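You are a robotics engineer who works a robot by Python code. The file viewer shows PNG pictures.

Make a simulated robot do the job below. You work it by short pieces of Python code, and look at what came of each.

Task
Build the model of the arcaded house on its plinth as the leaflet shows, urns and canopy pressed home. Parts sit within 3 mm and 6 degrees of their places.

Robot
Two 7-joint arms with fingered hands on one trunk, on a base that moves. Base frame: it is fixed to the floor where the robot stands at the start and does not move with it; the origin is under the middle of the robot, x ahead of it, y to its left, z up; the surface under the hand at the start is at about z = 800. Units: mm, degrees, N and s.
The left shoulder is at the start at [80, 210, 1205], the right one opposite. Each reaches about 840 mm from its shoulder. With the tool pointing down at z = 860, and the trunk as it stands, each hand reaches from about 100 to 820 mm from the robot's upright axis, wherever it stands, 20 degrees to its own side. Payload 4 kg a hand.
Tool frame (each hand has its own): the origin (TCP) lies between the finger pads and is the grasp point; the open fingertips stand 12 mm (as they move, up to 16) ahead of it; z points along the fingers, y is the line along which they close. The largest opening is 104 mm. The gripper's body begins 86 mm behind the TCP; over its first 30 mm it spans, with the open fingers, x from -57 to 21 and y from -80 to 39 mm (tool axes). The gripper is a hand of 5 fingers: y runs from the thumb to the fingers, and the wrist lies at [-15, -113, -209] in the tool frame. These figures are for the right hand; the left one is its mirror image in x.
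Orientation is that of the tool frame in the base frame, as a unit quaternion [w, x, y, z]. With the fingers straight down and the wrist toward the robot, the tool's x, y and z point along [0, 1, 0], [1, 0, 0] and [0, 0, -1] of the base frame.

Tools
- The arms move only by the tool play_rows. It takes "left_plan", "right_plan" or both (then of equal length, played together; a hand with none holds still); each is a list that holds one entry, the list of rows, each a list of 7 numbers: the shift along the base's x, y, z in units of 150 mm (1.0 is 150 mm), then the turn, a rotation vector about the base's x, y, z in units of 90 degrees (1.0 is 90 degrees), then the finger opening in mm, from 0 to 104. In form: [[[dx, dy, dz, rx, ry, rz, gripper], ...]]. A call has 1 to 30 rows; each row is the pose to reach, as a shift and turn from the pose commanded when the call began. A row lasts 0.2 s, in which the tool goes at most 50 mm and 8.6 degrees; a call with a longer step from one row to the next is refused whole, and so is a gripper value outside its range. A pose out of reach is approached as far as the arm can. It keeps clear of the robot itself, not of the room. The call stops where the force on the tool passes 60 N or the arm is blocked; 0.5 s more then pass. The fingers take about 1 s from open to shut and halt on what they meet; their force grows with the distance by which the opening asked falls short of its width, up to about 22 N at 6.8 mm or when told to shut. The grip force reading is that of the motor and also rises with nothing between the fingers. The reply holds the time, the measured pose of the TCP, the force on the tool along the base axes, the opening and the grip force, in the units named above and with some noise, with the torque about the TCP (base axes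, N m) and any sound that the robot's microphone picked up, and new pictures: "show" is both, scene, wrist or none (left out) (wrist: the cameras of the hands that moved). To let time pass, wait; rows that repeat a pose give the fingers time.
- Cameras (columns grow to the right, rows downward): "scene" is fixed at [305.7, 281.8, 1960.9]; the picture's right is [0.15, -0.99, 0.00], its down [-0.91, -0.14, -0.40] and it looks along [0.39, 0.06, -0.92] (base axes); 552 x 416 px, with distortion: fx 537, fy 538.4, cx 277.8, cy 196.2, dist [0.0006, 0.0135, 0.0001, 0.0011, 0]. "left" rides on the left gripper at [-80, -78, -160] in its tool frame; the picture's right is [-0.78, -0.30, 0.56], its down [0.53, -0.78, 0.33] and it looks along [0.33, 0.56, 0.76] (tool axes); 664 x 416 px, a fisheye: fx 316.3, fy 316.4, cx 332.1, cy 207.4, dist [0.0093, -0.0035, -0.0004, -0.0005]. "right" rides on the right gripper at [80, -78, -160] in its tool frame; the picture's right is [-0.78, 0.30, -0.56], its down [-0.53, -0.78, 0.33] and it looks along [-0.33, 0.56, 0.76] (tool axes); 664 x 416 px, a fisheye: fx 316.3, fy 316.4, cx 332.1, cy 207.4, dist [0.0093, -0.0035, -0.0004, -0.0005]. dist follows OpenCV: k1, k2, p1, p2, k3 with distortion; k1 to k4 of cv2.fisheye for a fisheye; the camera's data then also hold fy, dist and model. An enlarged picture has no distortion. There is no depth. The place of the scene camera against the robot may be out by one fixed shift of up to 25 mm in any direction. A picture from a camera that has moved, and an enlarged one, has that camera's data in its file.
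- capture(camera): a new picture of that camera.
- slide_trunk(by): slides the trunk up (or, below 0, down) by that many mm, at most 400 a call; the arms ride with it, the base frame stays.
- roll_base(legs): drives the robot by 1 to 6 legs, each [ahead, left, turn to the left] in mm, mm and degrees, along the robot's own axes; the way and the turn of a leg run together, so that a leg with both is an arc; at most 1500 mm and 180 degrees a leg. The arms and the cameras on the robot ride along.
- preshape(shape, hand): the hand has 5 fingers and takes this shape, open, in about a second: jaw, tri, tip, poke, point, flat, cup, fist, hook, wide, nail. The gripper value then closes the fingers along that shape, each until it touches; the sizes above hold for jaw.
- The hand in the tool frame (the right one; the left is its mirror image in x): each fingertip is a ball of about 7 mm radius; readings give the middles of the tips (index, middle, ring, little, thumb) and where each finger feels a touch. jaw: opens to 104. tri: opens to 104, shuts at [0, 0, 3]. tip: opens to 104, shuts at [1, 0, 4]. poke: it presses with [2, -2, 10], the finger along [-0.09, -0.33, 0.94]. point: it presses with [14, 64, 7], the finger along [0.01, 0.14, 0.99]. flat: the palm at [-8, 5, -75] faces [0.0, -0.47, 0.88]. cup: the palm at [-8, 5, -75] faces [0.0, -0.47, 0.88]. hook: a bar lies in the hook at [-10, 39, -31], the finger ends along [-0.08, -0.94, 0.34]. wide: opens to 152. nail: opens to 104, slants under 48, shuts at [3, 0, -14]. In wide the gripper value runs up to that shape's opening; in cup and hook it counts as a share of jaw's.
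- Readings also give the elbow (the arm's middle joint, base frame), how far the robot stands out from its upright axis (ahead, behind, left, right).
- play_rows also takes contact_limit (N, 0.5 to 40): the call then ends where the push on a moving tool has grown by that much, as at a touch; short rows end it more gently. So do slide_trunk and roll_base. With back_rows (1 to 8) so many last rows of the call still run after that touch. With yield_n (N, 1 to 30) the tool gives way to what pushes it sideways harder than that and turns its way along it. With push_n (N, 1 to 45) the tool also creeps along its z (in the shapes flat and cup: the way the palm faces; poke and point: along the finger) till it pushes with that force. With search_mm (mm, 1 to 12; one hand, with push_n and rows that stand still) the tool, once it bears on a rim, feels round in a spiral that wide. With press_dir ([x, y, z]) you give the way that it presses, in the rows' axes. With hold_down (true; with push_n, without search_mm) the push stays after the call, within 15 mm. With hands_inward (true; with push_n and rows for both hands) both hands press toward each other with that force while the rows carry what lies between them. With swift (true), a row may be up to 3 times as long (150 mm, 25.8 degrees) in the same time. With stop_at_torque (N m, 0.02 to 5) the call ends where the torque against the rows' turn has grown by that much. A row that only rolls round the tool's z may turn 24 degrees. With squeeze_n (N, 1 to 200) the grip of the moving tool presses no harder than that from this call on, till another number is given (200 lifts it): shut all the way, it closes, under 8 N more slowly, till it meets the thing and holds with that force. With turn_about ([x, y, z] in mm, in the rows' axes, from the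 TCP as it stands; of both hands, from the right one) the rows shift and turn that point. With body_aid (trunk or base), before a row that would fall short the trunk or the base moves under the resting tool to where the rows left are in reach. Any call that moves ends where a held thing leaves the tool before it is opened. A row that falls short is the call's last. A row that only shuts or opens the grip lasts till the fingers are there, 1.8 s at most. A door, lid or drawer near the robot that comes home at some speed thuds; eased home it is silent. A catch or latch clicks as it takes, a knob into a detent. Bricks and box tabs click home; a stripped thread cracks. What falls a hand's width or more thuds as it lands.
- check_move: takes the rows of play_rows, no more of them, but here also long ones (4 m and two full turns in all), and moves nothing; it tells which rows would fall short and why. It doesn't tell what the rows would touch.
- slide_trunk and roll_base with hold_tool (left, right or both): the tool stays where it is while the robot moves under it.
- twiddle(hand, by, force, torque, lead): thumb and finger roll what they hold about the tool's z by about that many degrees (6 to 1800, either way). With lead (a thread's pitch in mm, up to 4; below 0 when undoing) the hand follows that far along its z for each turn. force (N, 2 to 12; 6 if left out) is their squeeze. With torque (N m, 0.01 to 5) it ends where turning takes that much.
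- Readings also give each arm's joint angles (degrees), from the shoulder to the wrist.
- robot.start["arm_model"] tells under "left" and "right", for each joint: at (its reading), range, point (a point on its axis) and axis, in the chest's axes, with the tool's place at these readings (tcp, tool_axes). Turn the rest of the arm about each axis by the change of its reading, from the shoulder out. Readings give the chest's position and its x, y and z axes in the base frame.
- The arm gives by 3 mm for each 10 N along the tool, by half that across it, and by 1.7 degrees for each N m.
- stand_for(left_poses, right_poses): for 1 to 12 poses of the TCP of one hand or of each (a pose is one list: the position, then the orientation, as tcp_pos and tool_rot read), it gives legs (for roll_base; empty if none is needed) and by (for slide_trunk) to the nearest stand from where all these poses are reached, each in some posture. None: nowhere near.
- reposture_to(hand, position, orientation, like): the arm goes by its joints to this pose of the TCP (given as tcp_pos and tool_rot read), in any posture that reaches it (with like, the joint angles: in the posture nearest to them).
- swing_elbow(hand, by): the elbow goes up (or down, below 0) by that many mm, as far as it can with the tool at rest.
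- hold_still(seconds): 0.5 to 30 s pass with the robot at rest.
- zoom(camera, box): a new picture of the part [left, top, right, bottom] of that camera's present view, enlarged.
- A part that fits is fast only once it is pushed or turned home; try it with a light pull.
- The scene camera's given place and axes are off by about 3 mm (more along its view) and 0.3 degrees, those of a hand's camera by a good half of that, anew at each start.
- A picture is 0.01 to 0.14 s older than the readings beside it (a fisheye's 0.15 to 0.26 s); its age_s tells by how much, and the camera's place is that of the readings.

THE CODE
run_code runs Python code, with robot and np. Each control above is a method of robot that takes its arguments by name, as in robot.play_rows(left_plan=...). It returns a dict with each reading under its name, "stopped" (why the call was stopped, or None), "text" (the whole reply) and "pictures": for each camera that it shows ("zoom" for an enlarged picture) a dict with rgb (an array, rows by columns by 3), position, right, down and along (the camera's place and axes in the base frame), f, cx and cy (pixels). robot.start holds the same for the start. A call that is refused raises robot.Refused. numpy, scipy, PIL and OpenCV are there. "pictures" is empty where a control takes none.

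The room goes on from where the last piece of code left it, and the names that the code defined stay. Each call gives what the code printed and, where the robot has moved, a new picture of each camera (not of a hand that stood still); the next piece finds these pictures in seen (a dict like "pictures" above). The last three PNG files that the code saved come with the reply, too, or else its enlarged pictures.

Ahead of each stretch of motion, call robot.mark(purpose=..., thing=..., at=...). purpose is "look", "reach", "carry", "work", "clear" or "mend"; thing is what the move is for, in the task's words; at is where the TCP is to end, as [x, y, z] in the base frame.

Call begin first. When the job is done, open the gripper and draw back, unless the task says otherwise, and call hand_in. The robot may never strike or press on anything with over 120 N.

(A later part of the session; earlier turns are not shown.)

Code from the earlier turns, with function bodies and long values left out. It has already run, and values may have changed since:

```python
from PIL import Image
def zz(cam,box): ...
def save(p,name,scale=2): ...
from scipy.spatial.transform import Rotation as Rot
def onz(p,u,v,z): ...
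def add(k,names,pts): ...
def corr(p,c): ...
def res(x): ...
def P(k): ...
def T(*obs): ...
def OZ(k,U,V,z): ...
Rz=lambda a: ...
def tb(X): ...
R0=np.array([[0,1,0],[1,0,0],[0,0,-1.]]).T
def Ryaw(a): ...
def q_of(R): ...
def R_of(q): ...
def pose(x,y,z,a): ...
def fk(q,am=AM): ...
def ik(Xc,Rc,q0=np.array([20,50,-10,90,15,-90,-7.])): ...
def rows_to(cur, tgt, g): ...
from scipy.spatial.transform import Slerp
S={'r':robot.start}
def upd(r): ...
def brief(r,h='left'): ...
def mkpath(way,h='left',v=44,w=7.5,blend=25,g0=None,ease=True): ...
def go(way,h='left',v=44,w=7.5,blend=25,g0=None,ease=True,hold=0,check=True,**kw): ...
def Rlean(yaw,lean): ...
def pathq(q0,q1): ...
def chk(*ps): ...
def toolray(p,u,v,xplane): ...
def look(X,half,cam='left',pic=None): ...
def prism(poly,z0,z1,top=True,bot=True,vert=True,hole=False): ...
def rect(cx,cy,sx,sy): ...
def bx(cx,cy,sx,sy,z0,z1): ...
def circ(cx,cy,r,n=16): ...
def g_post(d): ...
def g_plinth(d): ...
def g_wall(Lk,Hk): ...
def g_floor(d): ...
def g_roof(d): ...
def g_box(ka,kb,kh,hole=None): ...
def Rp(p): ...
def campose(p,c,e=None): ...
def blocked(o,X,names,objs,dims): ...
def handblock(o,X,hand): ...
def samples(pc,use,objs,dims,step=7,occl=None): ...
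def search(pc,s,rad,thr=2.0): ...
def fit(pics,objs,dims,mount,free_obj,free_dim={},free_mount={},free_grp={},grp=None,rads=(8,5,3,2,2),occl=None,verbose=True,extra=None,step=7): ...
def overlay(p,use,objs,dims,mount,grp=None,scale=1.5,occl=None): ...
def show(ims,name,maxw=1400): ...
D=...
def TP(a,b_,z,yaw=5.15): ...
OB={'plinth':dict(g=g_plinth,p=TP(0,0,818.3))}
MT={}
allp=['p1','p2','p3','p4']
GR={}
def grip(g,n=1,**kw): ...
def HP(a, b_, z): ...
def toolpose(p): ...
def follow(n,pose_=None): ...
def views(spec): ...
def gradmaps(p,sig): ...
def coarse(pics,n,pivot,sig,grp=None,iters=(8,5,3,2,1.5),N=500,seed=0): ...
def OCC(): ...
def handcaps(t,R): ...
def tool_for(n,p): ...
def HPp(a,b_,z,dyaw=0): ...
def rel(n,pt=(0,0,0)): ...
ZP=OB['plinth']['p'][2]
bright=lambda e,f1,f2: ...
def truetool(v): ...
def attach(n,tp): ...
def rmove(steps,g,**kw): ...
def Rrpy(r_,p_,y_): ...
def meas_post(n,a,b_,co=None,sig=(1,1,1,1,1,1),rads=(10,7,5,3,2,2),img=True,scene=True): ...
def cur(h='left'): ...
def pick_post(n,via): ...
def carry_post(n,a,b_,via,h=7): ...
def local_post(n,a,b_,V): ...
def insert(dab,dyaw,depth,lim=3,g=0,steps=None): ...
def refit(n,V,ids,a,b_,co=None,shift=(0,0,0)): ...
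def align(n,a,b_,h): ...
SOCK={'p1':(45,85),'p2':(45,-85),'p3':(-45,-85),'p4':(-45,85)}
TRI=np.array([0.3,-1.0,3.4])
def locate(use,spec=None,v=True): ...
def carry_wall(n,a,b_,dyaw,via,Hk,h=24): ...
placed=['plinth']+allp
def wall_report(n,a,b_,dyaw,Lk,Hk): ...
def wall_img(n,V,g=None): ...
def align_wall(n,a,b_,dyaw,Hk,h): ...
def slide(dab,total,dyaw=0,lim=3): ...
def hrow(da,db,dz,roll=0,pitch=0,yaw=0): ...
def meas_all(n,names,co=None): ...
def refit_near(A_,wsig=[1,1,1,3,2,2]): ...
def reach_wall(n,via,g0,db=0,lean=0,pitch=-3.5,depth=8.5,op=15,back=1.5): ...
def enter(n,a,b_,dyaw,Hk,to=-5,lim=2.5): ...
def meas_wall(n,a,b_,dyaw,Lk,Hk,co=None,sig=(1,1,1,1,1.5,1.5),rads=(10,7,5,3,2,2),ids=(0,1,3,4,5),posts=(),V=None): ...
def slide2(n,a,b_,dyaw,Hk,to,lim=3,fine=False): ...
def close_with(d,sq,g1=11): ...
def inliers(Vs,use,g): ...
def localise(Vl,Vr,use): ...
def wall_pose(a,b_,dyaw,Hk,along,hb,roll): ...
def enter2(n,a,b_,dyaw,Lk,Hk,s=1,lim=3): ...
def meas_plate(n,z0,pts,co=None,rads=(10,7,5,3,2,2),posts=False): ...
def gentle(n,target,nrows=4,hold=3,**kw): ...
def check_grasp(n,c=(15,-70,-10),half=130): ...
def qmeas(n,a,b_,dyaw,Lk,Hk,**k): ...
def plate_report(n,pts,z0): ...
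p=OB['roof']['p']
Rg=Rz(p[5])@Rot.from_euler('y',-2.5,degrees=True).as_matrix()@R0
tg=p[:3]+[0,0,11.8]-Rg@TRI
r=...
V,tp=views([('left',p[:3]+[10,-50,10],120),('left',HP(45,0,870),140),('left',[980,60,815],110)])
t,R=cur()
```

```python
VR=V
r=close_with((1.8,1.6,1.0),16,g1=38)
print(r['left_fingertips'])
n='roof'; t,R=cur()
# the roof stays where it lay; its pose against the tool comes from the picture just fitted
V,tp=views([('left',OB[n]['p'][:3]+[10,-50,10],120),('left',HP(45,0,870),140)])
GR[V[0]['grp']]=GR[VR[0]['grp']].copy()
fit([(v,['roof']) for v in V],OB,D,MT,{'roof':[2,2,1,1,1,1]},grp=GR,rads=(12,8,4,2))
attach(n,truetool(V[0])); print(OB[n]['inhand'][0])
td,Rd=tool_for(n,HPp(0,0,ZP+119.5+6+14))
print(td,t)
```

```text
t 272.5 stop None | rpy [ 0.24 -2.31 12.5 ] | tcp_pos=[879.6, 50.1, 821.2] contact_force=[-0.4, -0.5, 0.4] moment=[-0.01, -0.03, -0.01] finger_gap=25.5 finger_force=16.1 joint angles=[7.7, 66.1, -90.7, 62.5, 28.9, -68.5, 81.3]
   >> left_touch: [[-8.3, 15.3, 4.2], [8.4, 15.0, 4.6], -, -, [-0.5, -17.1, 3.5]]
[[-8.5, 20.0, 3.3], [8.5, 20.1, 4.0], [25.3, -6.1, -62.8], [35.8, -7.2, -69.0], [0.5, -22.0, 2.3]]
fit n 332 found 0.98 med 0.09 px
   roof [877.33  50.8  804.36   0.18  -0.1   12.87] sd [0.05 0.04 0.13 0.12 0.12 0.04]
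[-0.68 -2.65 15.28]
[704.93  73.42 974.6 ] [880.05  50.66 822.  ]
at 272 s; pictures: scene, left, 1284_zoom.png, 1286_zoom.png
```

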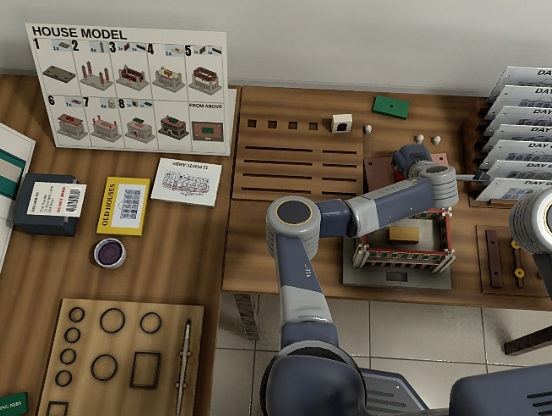

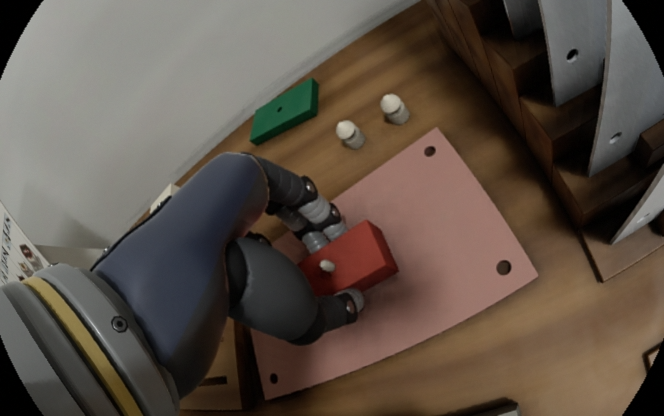

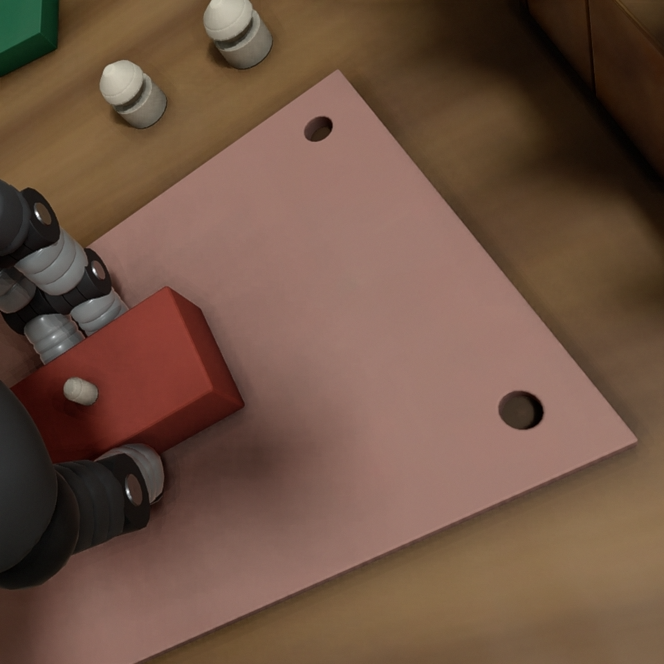

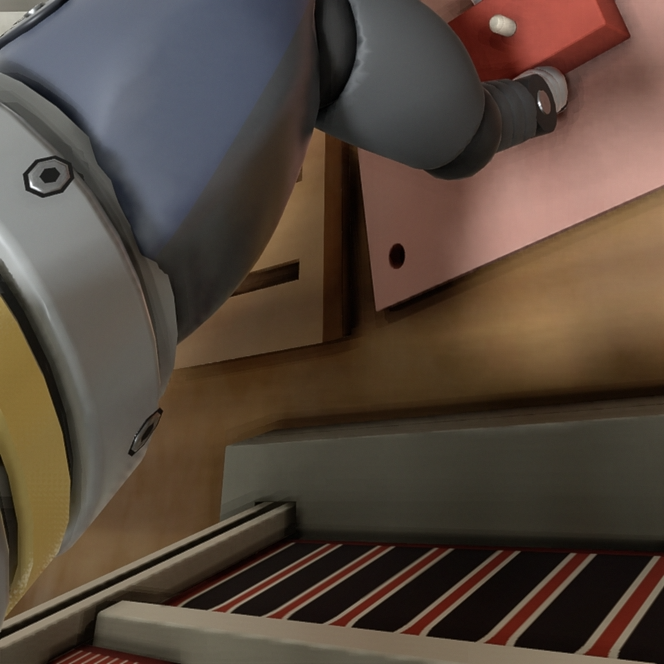

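```python
RP=[(45,85),(45,-85),(-45,-85),(-45,85)]
robot.mark(purpose='carry',thing='roof onto the posts\' pegs',at=list(td-[0,0,31]))
sl=Slerp([0,1],Rot.from_matrix([R,Rd]))
r=go([(t+[0,0,40],R,0),(t+[-4,2,162],sl(.3).as_matrix(),0),(np.r_[td[:2]+[50,-5],986],Rd,0),(td,Rd,0)],blend=22,v=36,hold=3)
V=meas_plate('roof',119.5,RP,co=[1.5,1.5,1.5,2,2,2])
```

```text
t 275.6 stop None | rpy [-0.42 -2.25  4.87] | tcp_pos=[705.1, 74.1, 972.8] contact_force=[0.0, -0.2, -0.8] moment=[0.0, 0.01, 0.03] finger_gap=25.4 finger_force=16.0 joint angles=[24.0, 75.9, -86.0, 115.3, 38.8, -100.1, 87.9]
   >> left_touch: [[-8.7, 15.8, 4.8], [7.8, 14.8, 3.7], -, -, [0.2, -17.1, 2.4]]
coarse roof [-0.39 -0.15 -0.1  -0.18 -0.01  0.18] score 2.90
fit n 777 found 0.86 med 0.31 px
   roof [702.97  73.56 958.19  -0.49  -0.06   5.53] sd [0.04 0.03 0.08 0.06 0.09 0.03]
   hole (45, 85) [-0.38  1.23 12.27]
   hole (45, -85) [ 0.68  1.24 13.72]
   hole (-45, -85) [ 0.68  0.67 13.63]
   hole (-45, 85) [-0.38  0.66 12.18]
   centre [ 0.15  0.95 12.95] angles [-0.49 -0.06  0.36]
inhand [-0.7  -3.25 15.36] grp [-0.99  0.25 -0.78  0.05  0.04 -0.02]
at 276 s; pictures: scene, left, a.png
```

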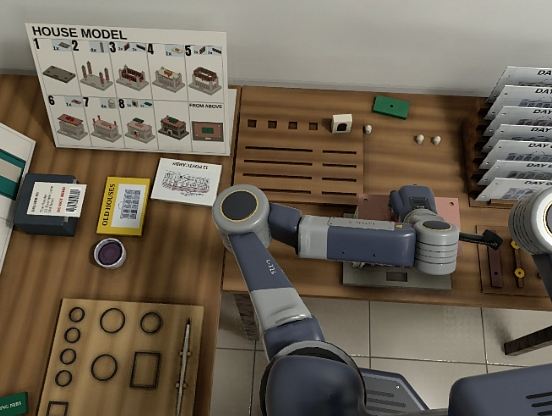

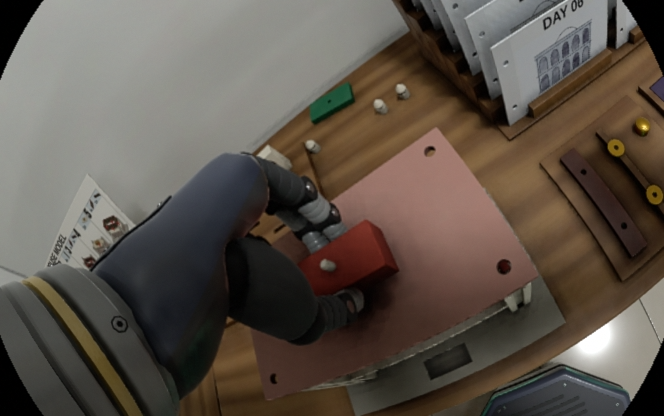

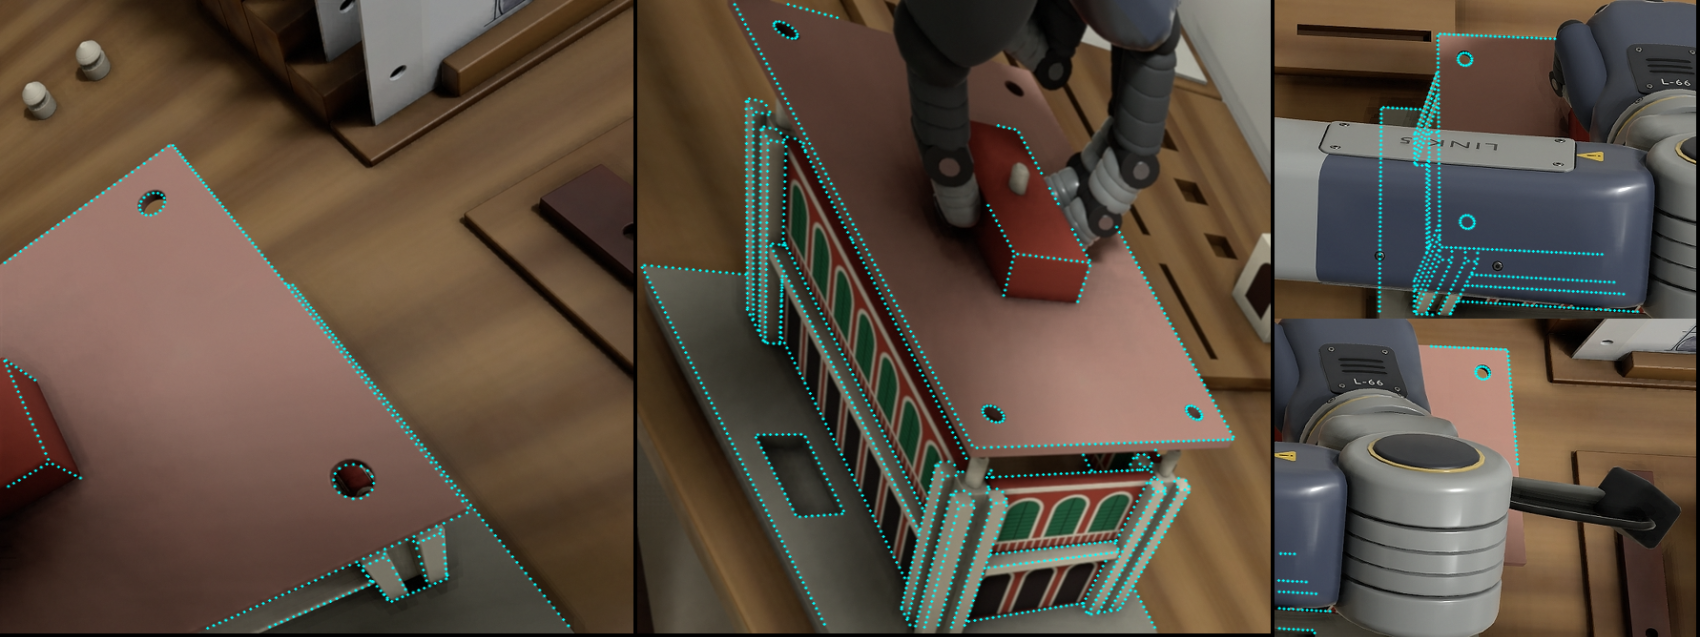

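```python
r=gentle('roof',HPp(0,0,ZP+119.5+6+3),nrows=5,hold=3)
V=meas_plate('roof',119.5,RP,rads=(6,4,3,2,2),posts=True)
fit([(V[i],['roof']) for i in (0,1,3)],OB,dict(D),MT,{},free_dim={'rr':.5},grp=GR,rads=(4,3,2))
```

```text
corr [-0.02 -1.16 -9.94  0.48  0.1  -0.36]
t 277.3 stop None | rpy [ 0.16 -2.03  4.94] | tcp_pos=[704.8, 73.8, 963.3] contact_force=[0.5, -0.2, -0.3] moment=[-0.01, -0.03, -0.01] finger_gap=25.4 finger_force=15.8 joint angles=[23.6, 74.9, -87.6, 114.5, 37.4, -99.4, 88.1]
   >> left_touch: [[-8.2, 15.0, 4.1], [8.0, 14.9, 4.3], -, -, [0.1, -16.9, 2.4]]
fit n 799 found 0.85 med 0.40 px
   roof [703.51  72.34 947.9    0.28  -0.27   5.55] sd [0.04 0.03 0.08 0.06 0.09 0.03]
   p1 [ 45.19  85.64 102.4 ] [-0.26  0.08  0.33]
   p2 [ 45.1  -85.43 102.39] [ 0.19  0.02 -0.17]
   p3 [-45.16 -85.55 102.45] [ 0.22 -0.01 -0.17]
   p4 [-44.95  85.17 102.39] [-0.06  0.12  0.62]
   hole (45, 85) [0.02 0.07 3.29]
   hole (45, -85) [1.16 0.07 2.46]
   hole (-45, -85) [ 1.17 -0.53  2.04]
   hole (-45, 85) [ 0.03 -0.53  2.87]
   centre [ 0.59 -0.23  2.67] angles [ 0.28 -0.27  0.38]
inhand [-0.78 -3.17 15.21] grp [-0.05  0.02 -1.81 -0.05  0.04  0.05]
fit n 620 found 0.93 med 0.39 px
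   {'rr': 3.71}
at 277 s; pictures: scene, left, a.png
```

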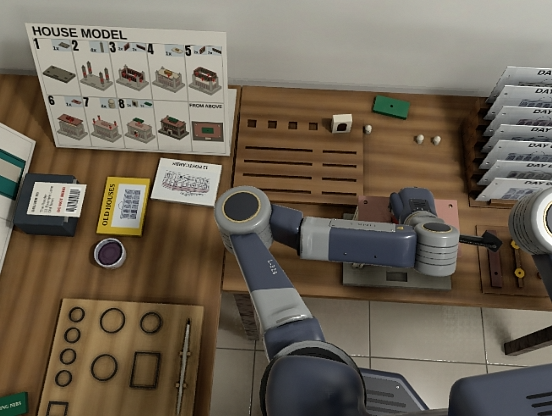

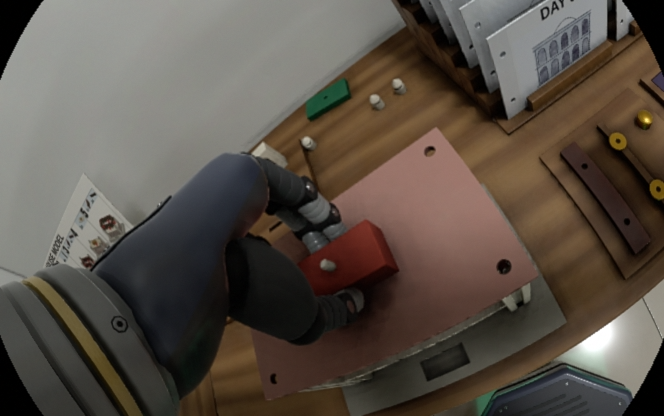

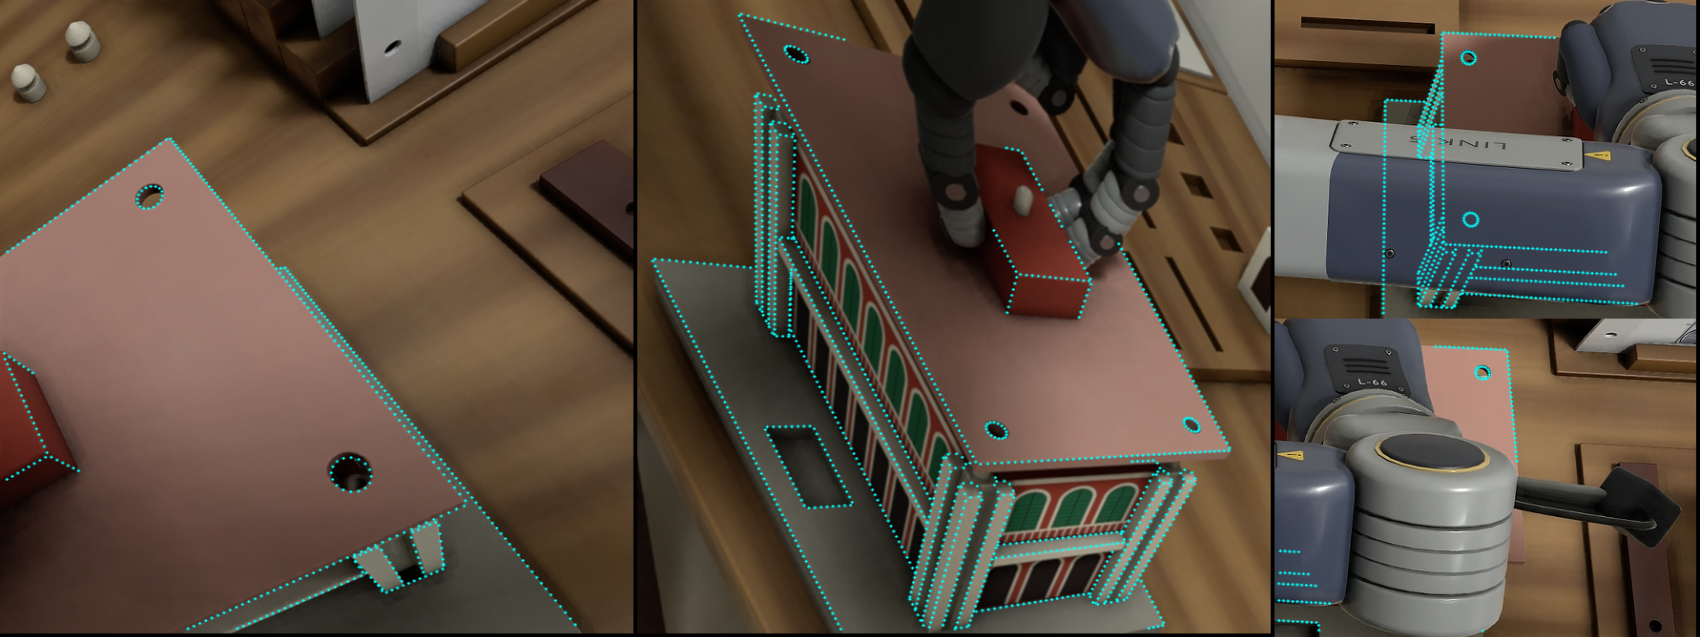

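```python
t0,R0_=cur(); t,R=tool_for('roof',HPp(0,0,ZP+119.5+6+2.6)); d=t-t0; rv=Rot.from_matrix(R@R0_.T).as_rotvec(degrees=True); print(d,rv)
rows=[list(d*f-[0,0,z])+list(rv*f) for f,z in [(.5,0),(1,0),(1,.3),(1,1.2),(1,2.5),(1,4),(1,5.5),(1,7),(1,8),(1,8),(1,8)]]
r=rmove(rows,0,contact_limit=2.5)
V=meas_plate('roof',119.5,RP,co=[.7,.7,1,1.5,1.5,.7],rads=(6,4,3,2,2),posts=True)
```

```text
[-0.52  0.27 -0.08] [-0.31  0.24 -0.38]
t 279.7 stop None | rpy [ 0.01 -2.03  4.3 ] | tcp_pos=[705.1, 73.5, 955.3] contact_force=[0.6, 0.6, -1.5] moment=[-0.02, 0.0, 0.02] finger_gap=25.4 finger_force=15.5 joint angles=[24.1, 74.2, -89.3, 114.4, 36.4, -97.8, 88.3]
   >> left_touch: [[-8.0, 15.3, 3.5], [9.0, 14.6, 4.4], -, -, [0.7, -16.8, 3.4]]
coarse roof [ 0.33 -0.    0.03 -0.04  0.23  0.07] score 2.88
fit n 747 found 0.85 med 0.21 px
   roof [703.6   71.8  940.37   0.11   0.21   4.97] sd [0.05 0.03 0.08 0.06 0.07 0.04]
   p1 [ 45.16  85.52 102.4 ] [-0.2   0.06  0.25]
   p2 [ 45.6  -84.97 102.41] [-0.05  0.27 -0.1 ]
   p3 [-45.17 -85.58 102.51] [ 0.21 -0.   -0.16]
   p4 [-45.01  85.06 102.44] [-0.01  0.11  0.63]
   hole (45, 85) [ 0.89 -0.95 -4.87]
   hole (45, -85) [ 0.29 -0.95 -5.19]
   hole (-45, -85) [ 0.29 -0.64 -4.86]
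   hole (-45, 85) [ 0.89 -0.64 -4.54]
   centre [ 0.59 -0.79 -4.86] angles [ 0.11  0.21 -0.2 ]
inhand [-0.7  -2.56 15.51] grp [-0.78 -0.82  0.94  0.09 -0.07  0.04]
at 280 s; pictures: scene, left, a.png
```

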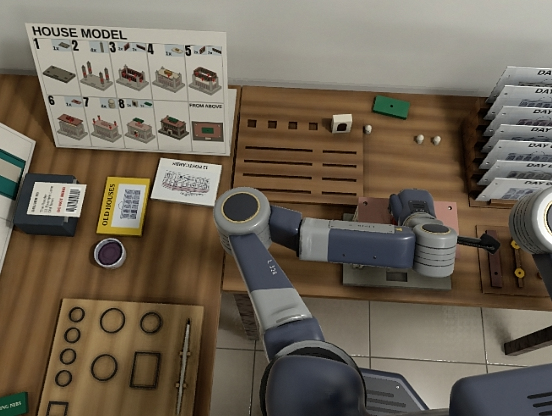

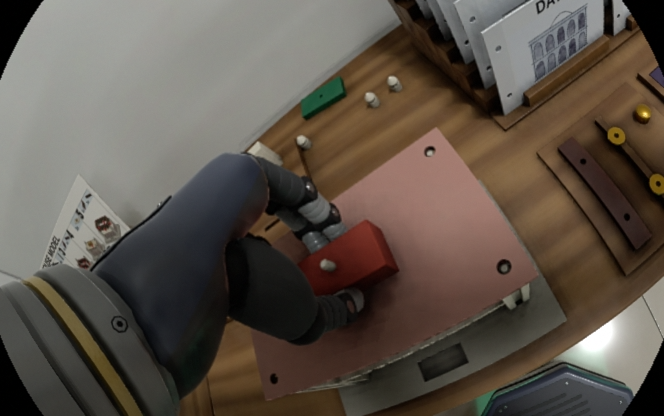

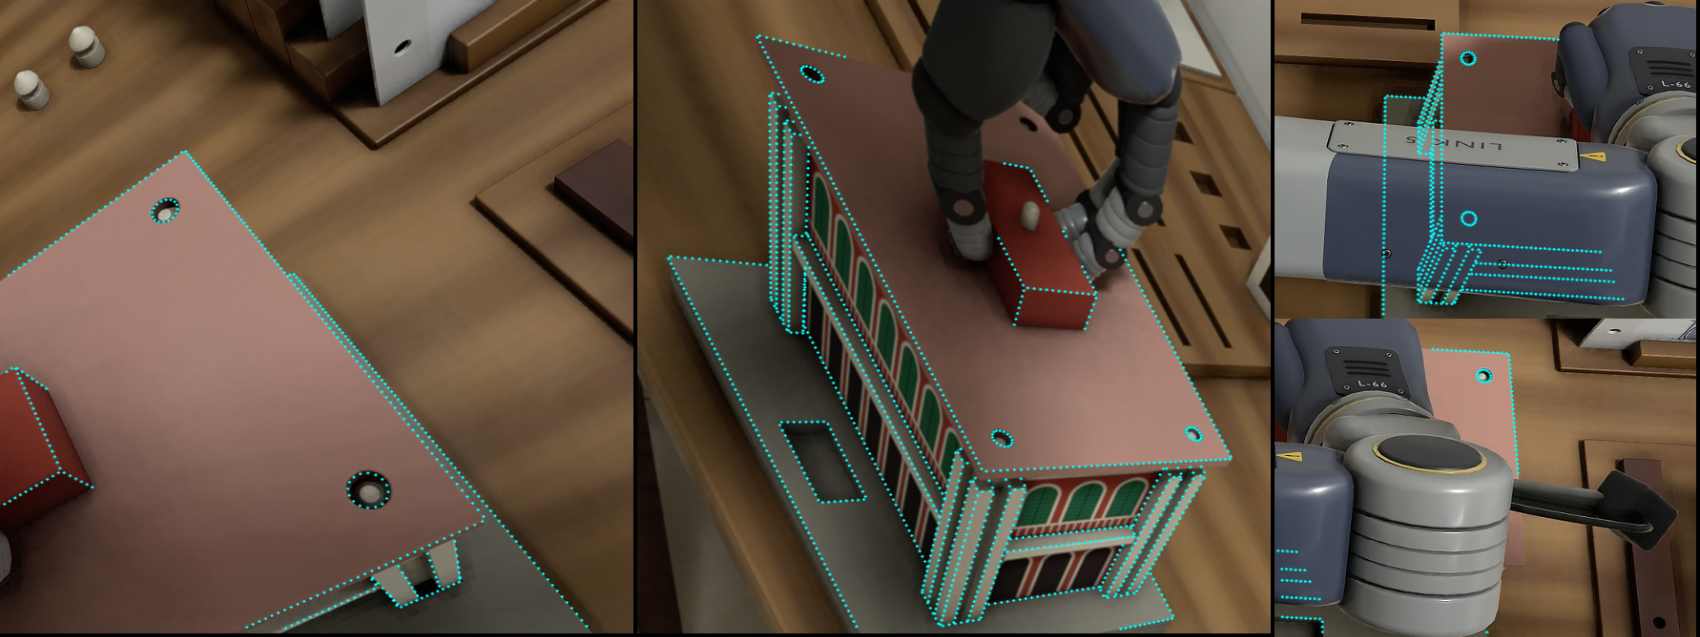

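```python
d=np.array(hrow(-0.4,0.5,0)[:3])
rows=[list(d*f-[0,0,z])+[0,0,.1*f] for f,z in [(.4,1),(1,3),(1,5.5),(1,8),(1,10),(1,11.5),(1,13),(1,14.5),(1,16)]]
z0=cur()[0][2]; r=rmove(rows,0,contact_limit=3); print(z0-r['left_tcp_pos'][2])
V=meas_plate('roof',102.5,RP,co=[.7,.7,1,1.5,1.5,.7],rads=(6,4,3,2,2),posts=True)
```

```text
t 282.0 stop stopped in row 9 (left hand): the force on the tool changed by as much as was asked; the commanded pose now lies on the row's line, as far along as the tool got | rpy [ 0.01 -2.03  4.3 ] | tcp_pos=[704.5, 72.6, 943.3] contact_force=[0.8, -0.4, -0.2] moment=[0.02, -0.02, 0.01] finger_gap=25.4 finger_force=16.4 joint angles=[24.4, 72.6, -91.2, 113.9, 34.2, -96.6, 88.7]
   >> left_touch: [[-7.5, 15.7, 4.1], [8.3, 14.9, 3.7], -, -, [0.1, -16.9, 3.7]]
12.661525441679373
coarse roof [-0.32 -0.11  0.28  0.02 -0.39  0.03] score 2.95
fit n 689 found 0.86 med 0.20 px
   roof [703.31  71.46 927.97   0.05  -0.06   5.01] sd [0.05 0.03 0.09 0.07 0.08 0.04]
   p1 [ 45.16  85.53 102.4 ] [-0.23  0.07  0.24]
   p2 [ 45.55 -85.54 102.4 ] [ 0.24  0.24 -0.06]
   p3 [-45.11 -85.87 102.4 ] [ 0.36  0.01 -0.17]
   p4 [-45.16  84.82 102.4 ] [0.09 0.01 0.61]
   hole (45, 85) [ 0.54 -1.24 -0.14]
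   hole (45, -85) [ 0.06 -1.24 -0.3 ]
   hole (-45, -85) [ 0.06 -0.98 -0.39]
   hole (-45, 85) [ 0.54 -0.98 -0.23]
   centre [ 0.3  -1.11 -0.26] angles [ 0.05 -0.06 -0.16]
inhand [-0.67 -2.61 15.32] grp [-0.14 -0.51  0.64  0.11 -0.05  0.04]
at 282 s; pictures: scene, left, a.png
```

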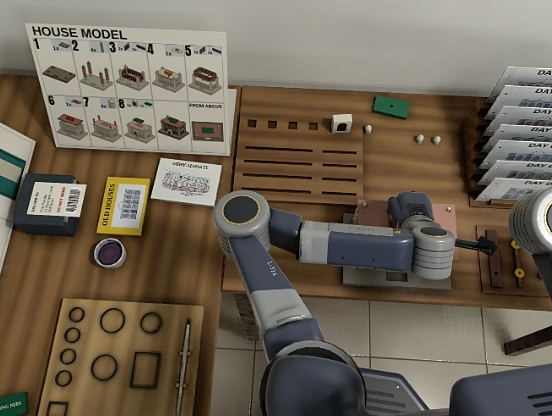

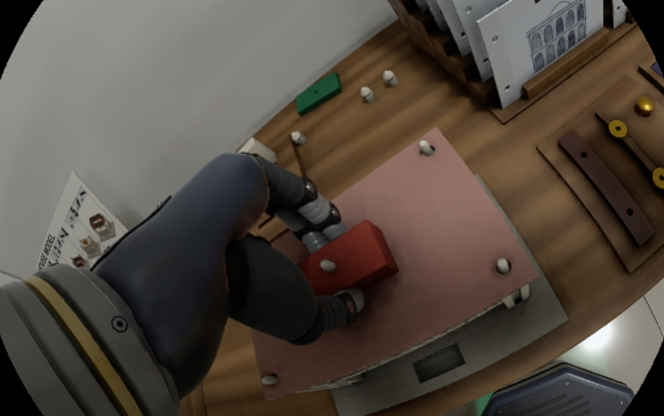

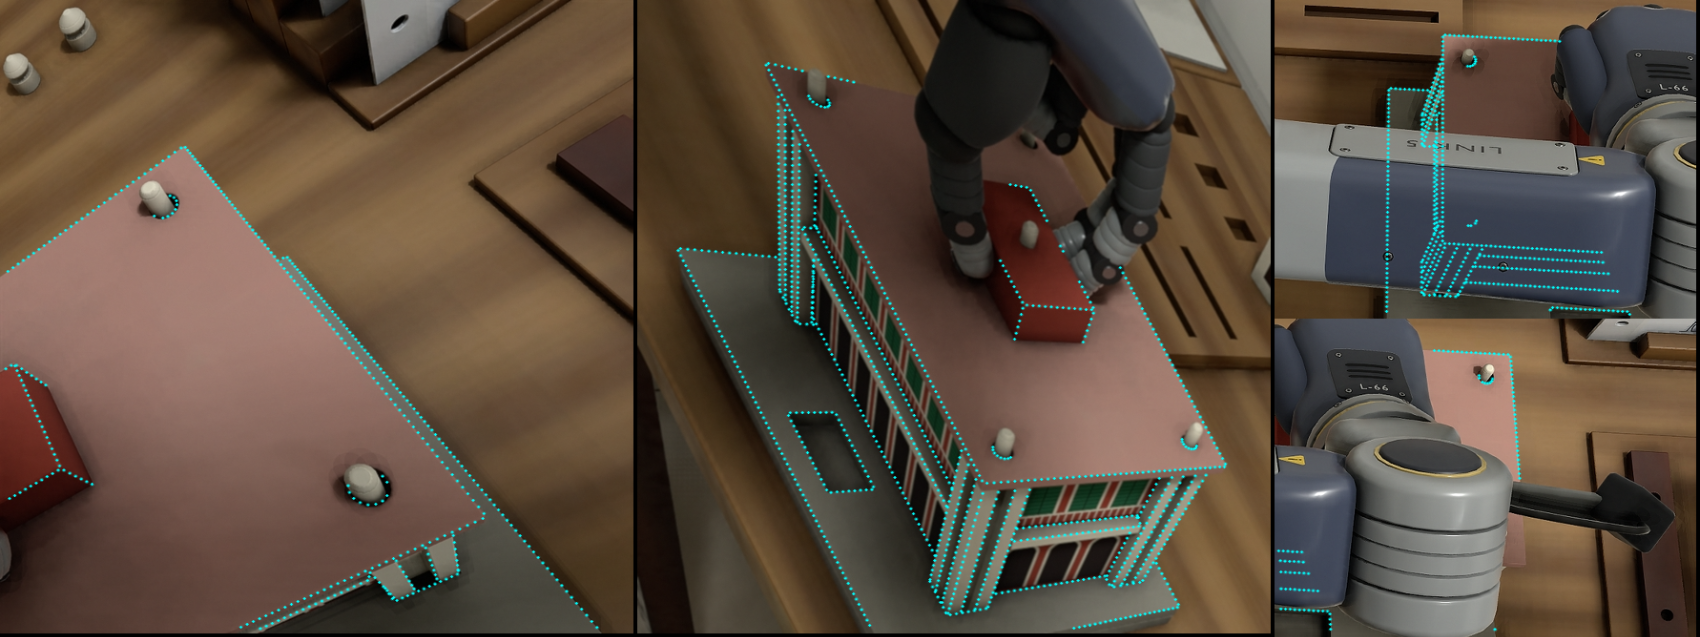

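```python
print(robot.start['pictures'].keys())
save(robot.start['pictures']['scene'],'a.png',3)
z1=zz('scene',[45,85,140,155]); z2=zz('scene',[135,85,230,155])
show([z1['rgb'],z2['rgb']],'b.png',1800)
show([robot.start['pictures'][c]['rgb'] for c in ('left','right')],'c.png',1800)
```

```text
dict_keys(['scene', 'right', 'left'])
at 282 s; pictures: a.png, b.png, c.png
```

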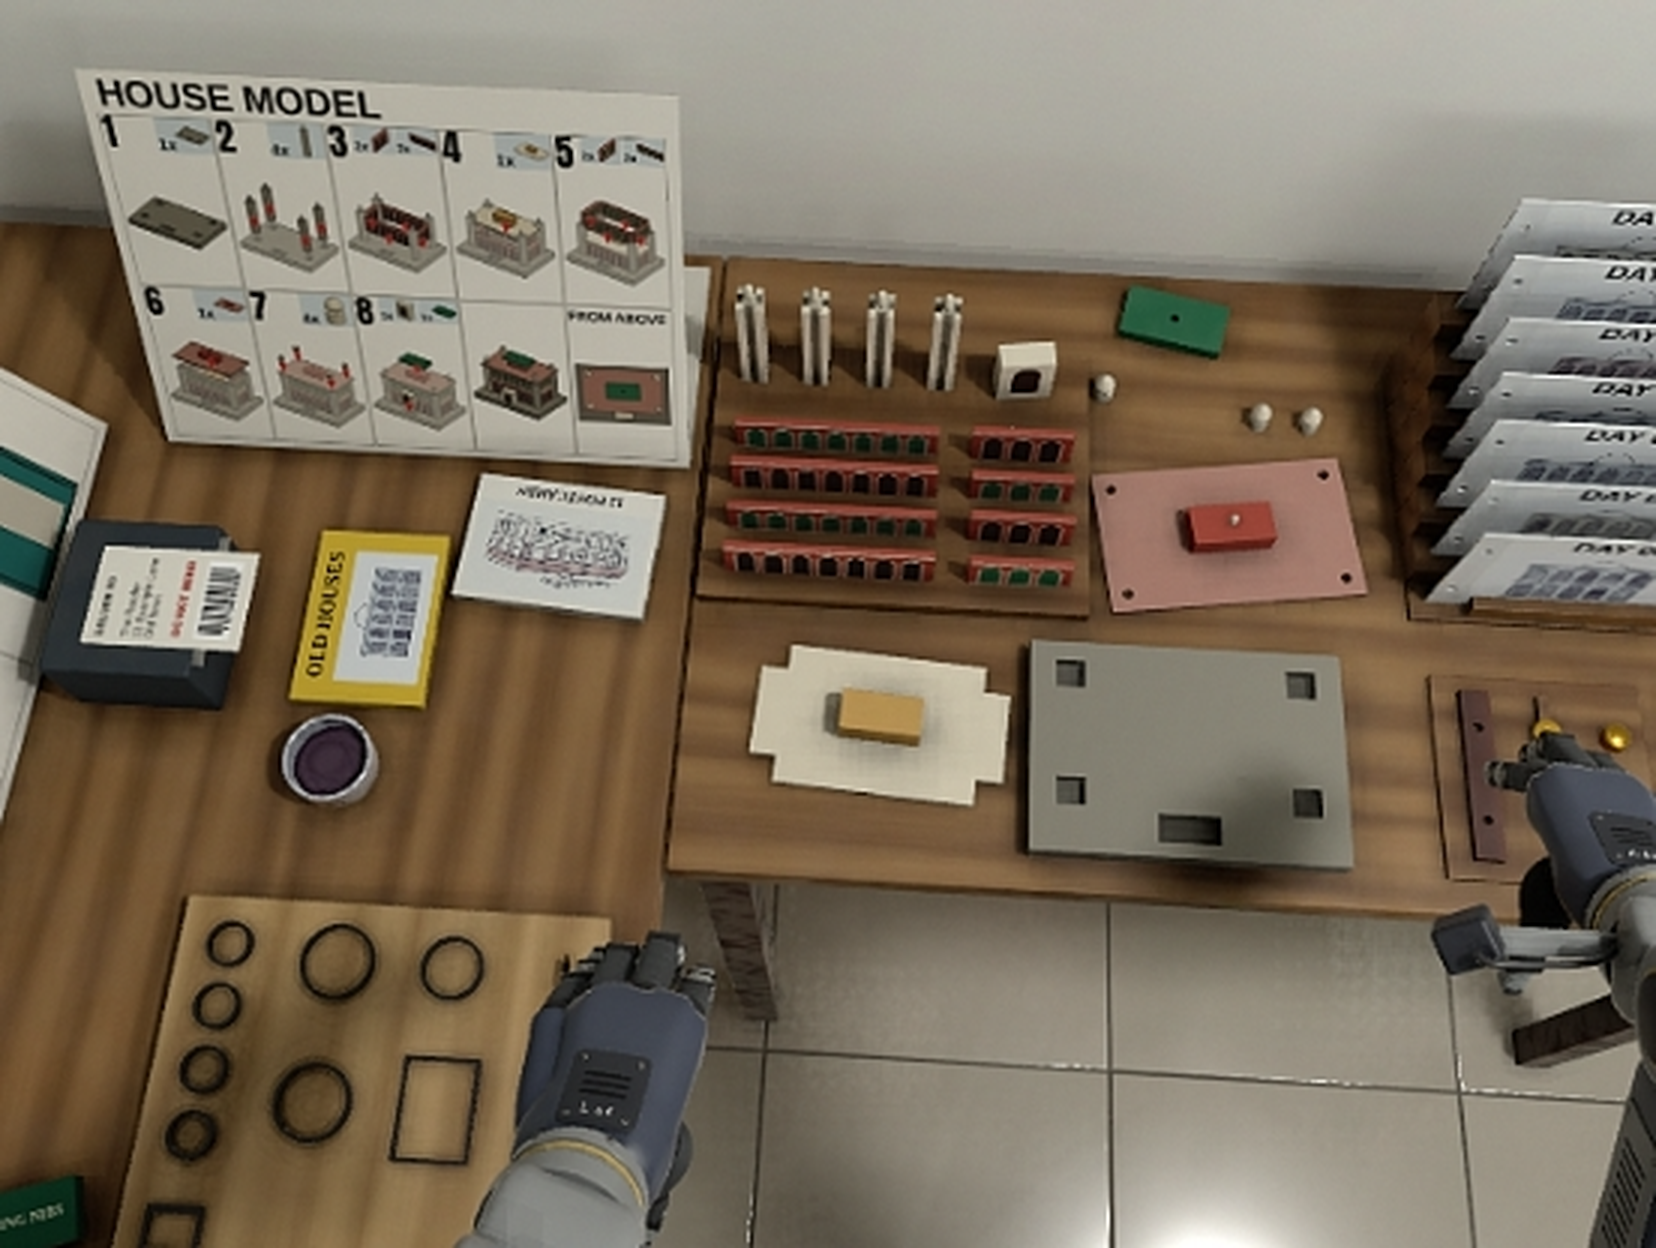

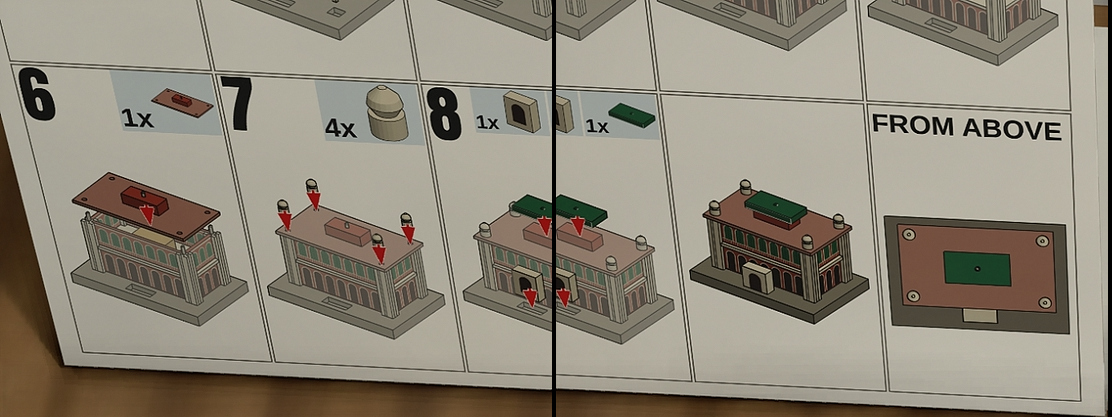

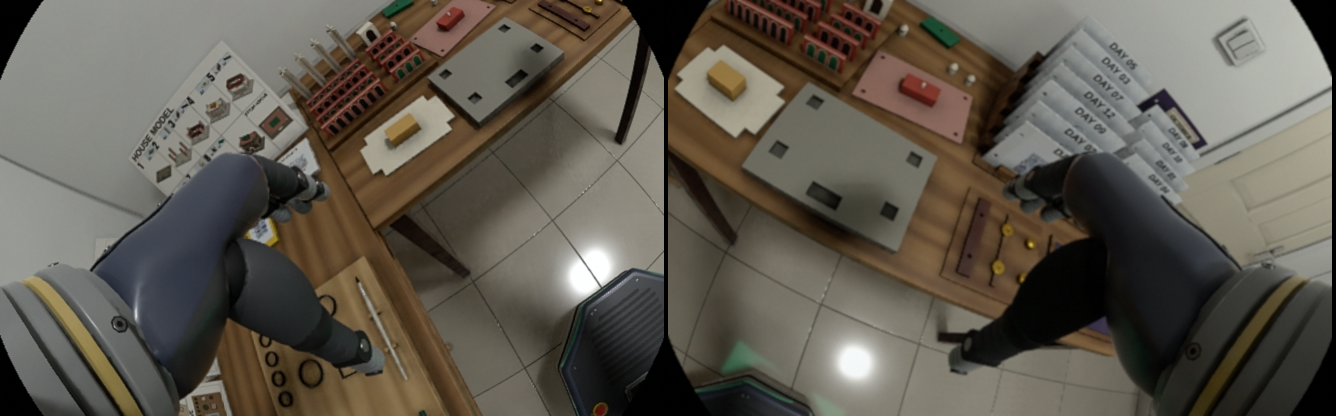

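```python
im=Image.fromarray(robot.start['pictures']['left']['rgb'])
a=np.array(im.crop((370,240,520,416)).resize((900,1056),Image.BICUBIC)); b=np.array(im.crop((80,220,260,416)).resize((970,1056),Image.BICUBIC))
show([a,b],'a.png',1900)
pr=robot.capture(camera='right')['pictures']['right']; save(pr,'b.png',2.2)
ps=robot.start['pictures']['left']
for z in (800,760,720): print(z,onz(ps,449,347,z))
print(onz(ps,430,330,800),onz(ps,470,400,800),onz(ps,378,228,800))
```

```text
800 [341.09 409.88 800.  ]
760 [344.7 420.  760. ]
720 [348.32 430.12 720.  ]
[370.07 423.82 800.  ] [278.16 415.64 800.  ] [552.68 430.17 800.  ]
at 282 s; pictures: a.png, b.png
```

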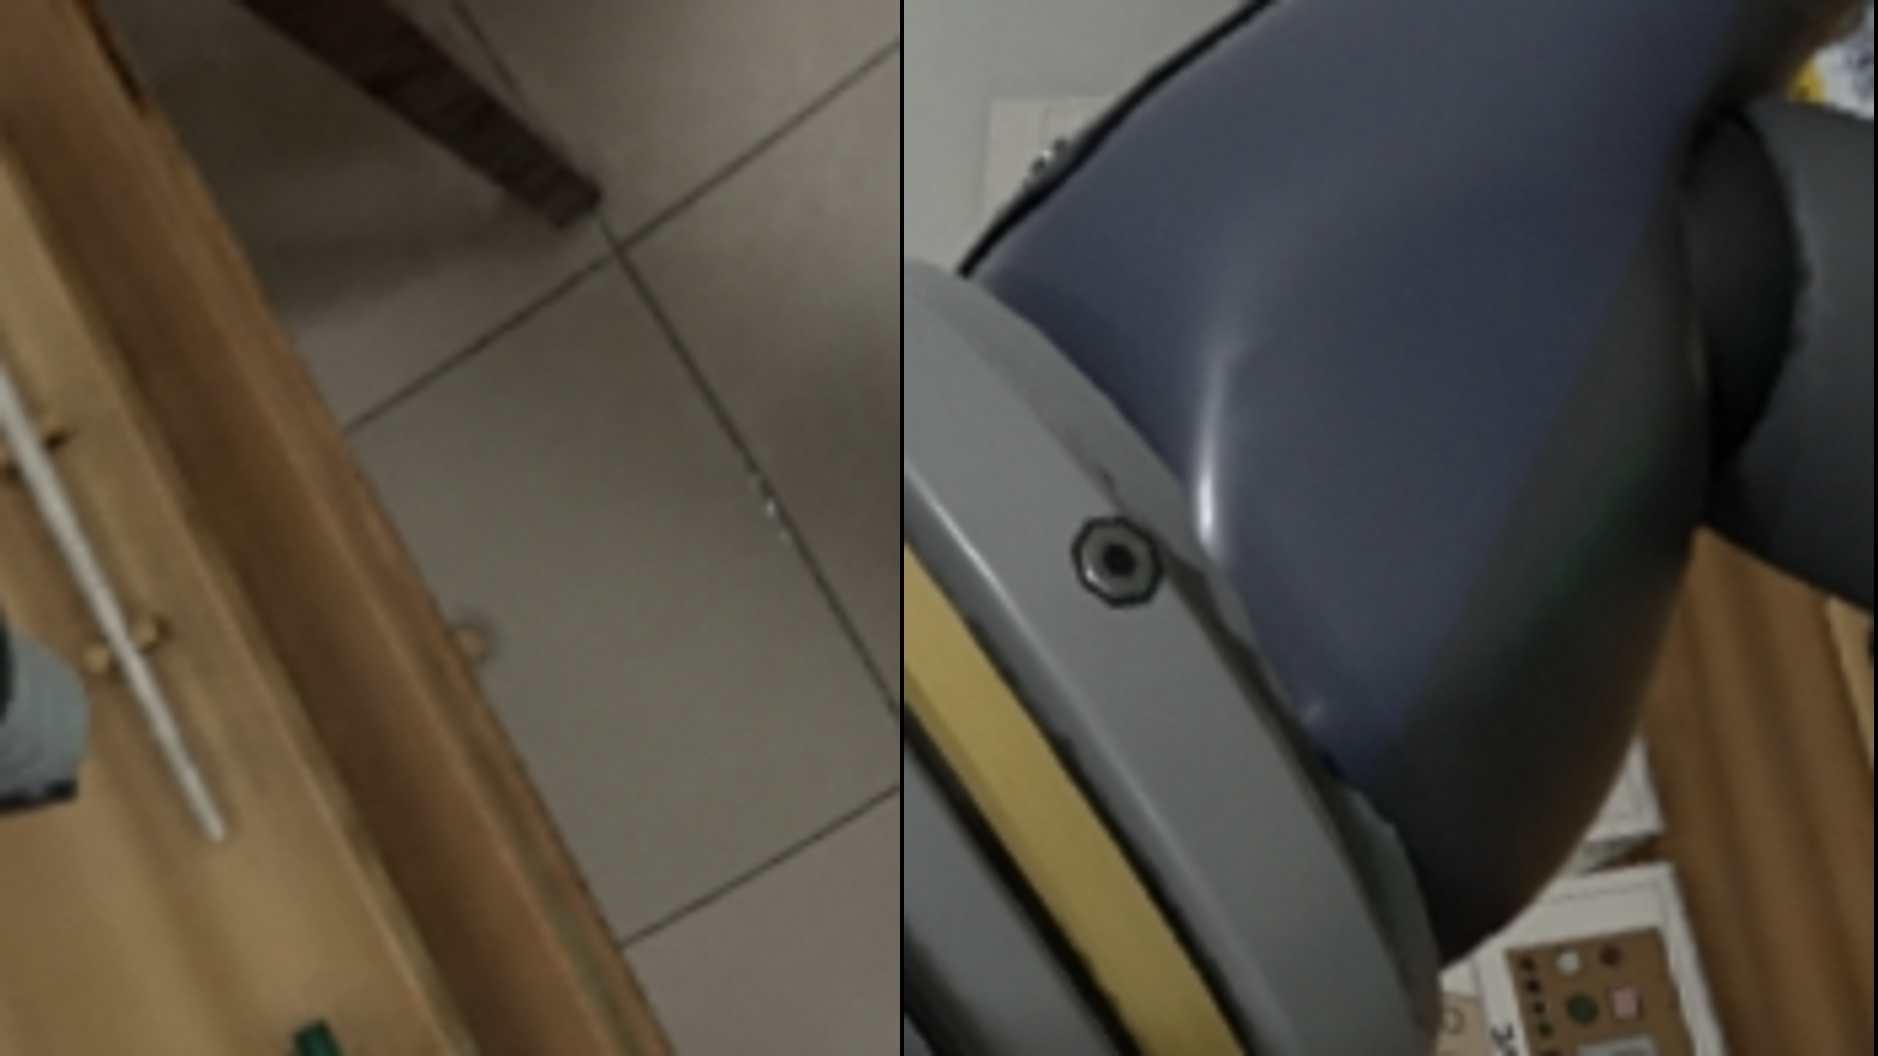

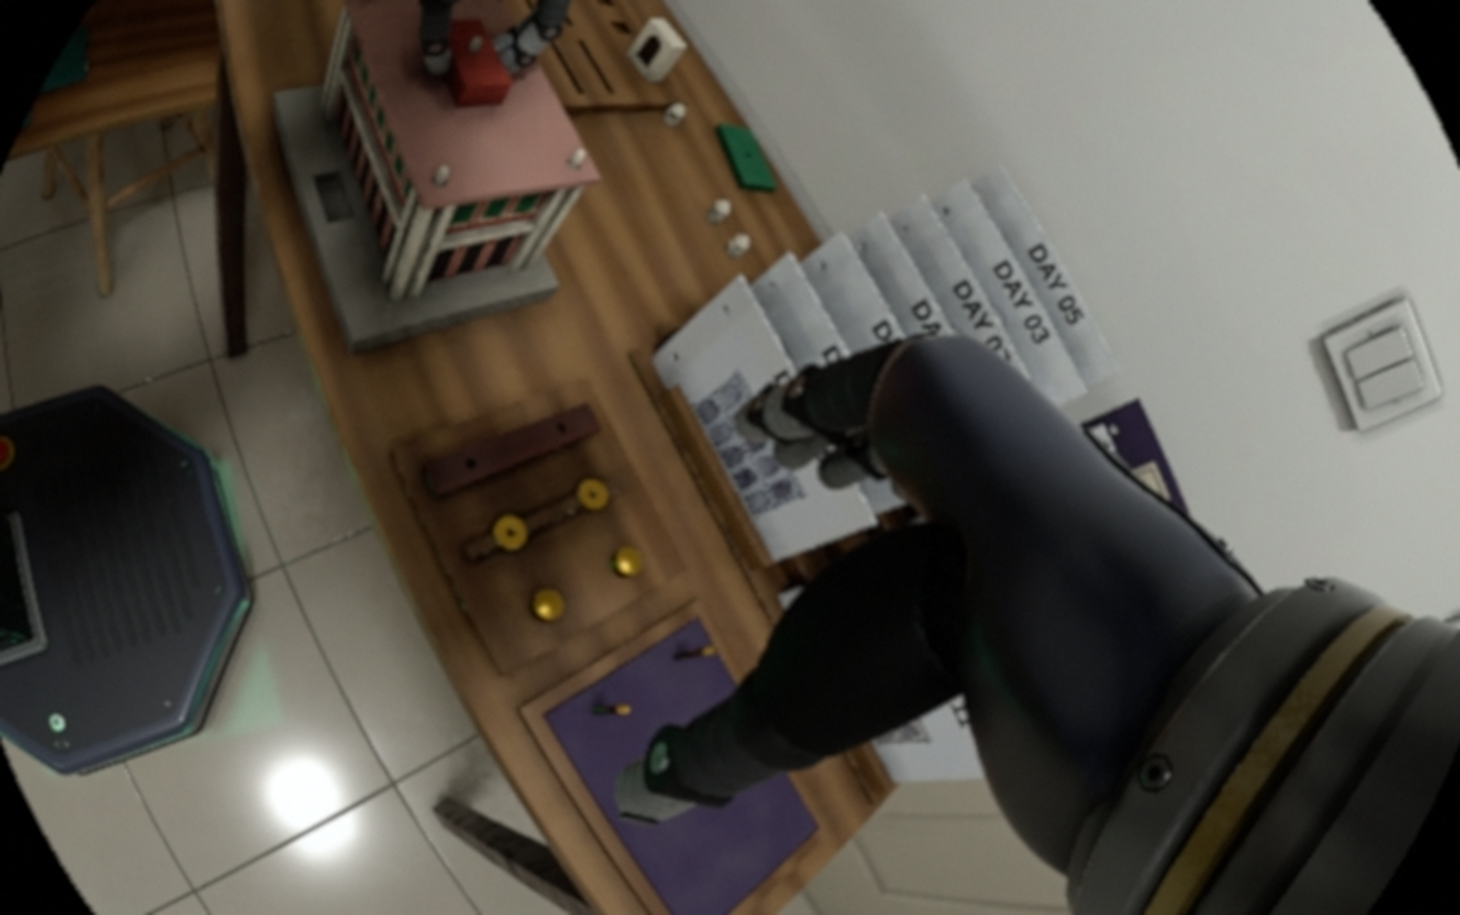

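```python
z1=zz('right',[0,0,130,130]); z2=zz('right',[0,90,170,260]); z3=zz('right',[270,0,400,130])
show([z1['rgb'],z2['rgb'],z3['rgb']],'a.png',2000)
print(pr['position'])
for z in (800,700,600,450,300): print(z,onz(pr,90/2.2,115/2.2,z),onz(pr,215/2.2,75/2.2,z),onz(pr,65/2.2,65/2.2,z))
print(onz(pr,105/2.2,292/2.2,0),onz(pr,237/2.2,355/2.2,0))
```

```text
[ 528.2 -251.  1220.5]
800 [564.38 101.92 800.  ] [630.55 135.52 800.  ] [561.45 133.85 800.  ]
700 [572.99 185.85 700.  ] [654.89 227.44 700.  ] [569.36 225.38 700.  ]
600 [581.59 269.78 600.  ] [679.23 319.36 600.  ] [577.27 316.9  600.  ]
450 [594.5  395.67 450.  ] [715.74 457.23 450.  ] [589.13 454.18 450.  ]
300 [607.41 521.57 300.  ] [752.25 595.11 300.  ] [600.99 591.47 300.  ]
[576.73 460.91   0.  ] [707.11 332.66   0.  ]
at 282 s; pictures: a.png
```

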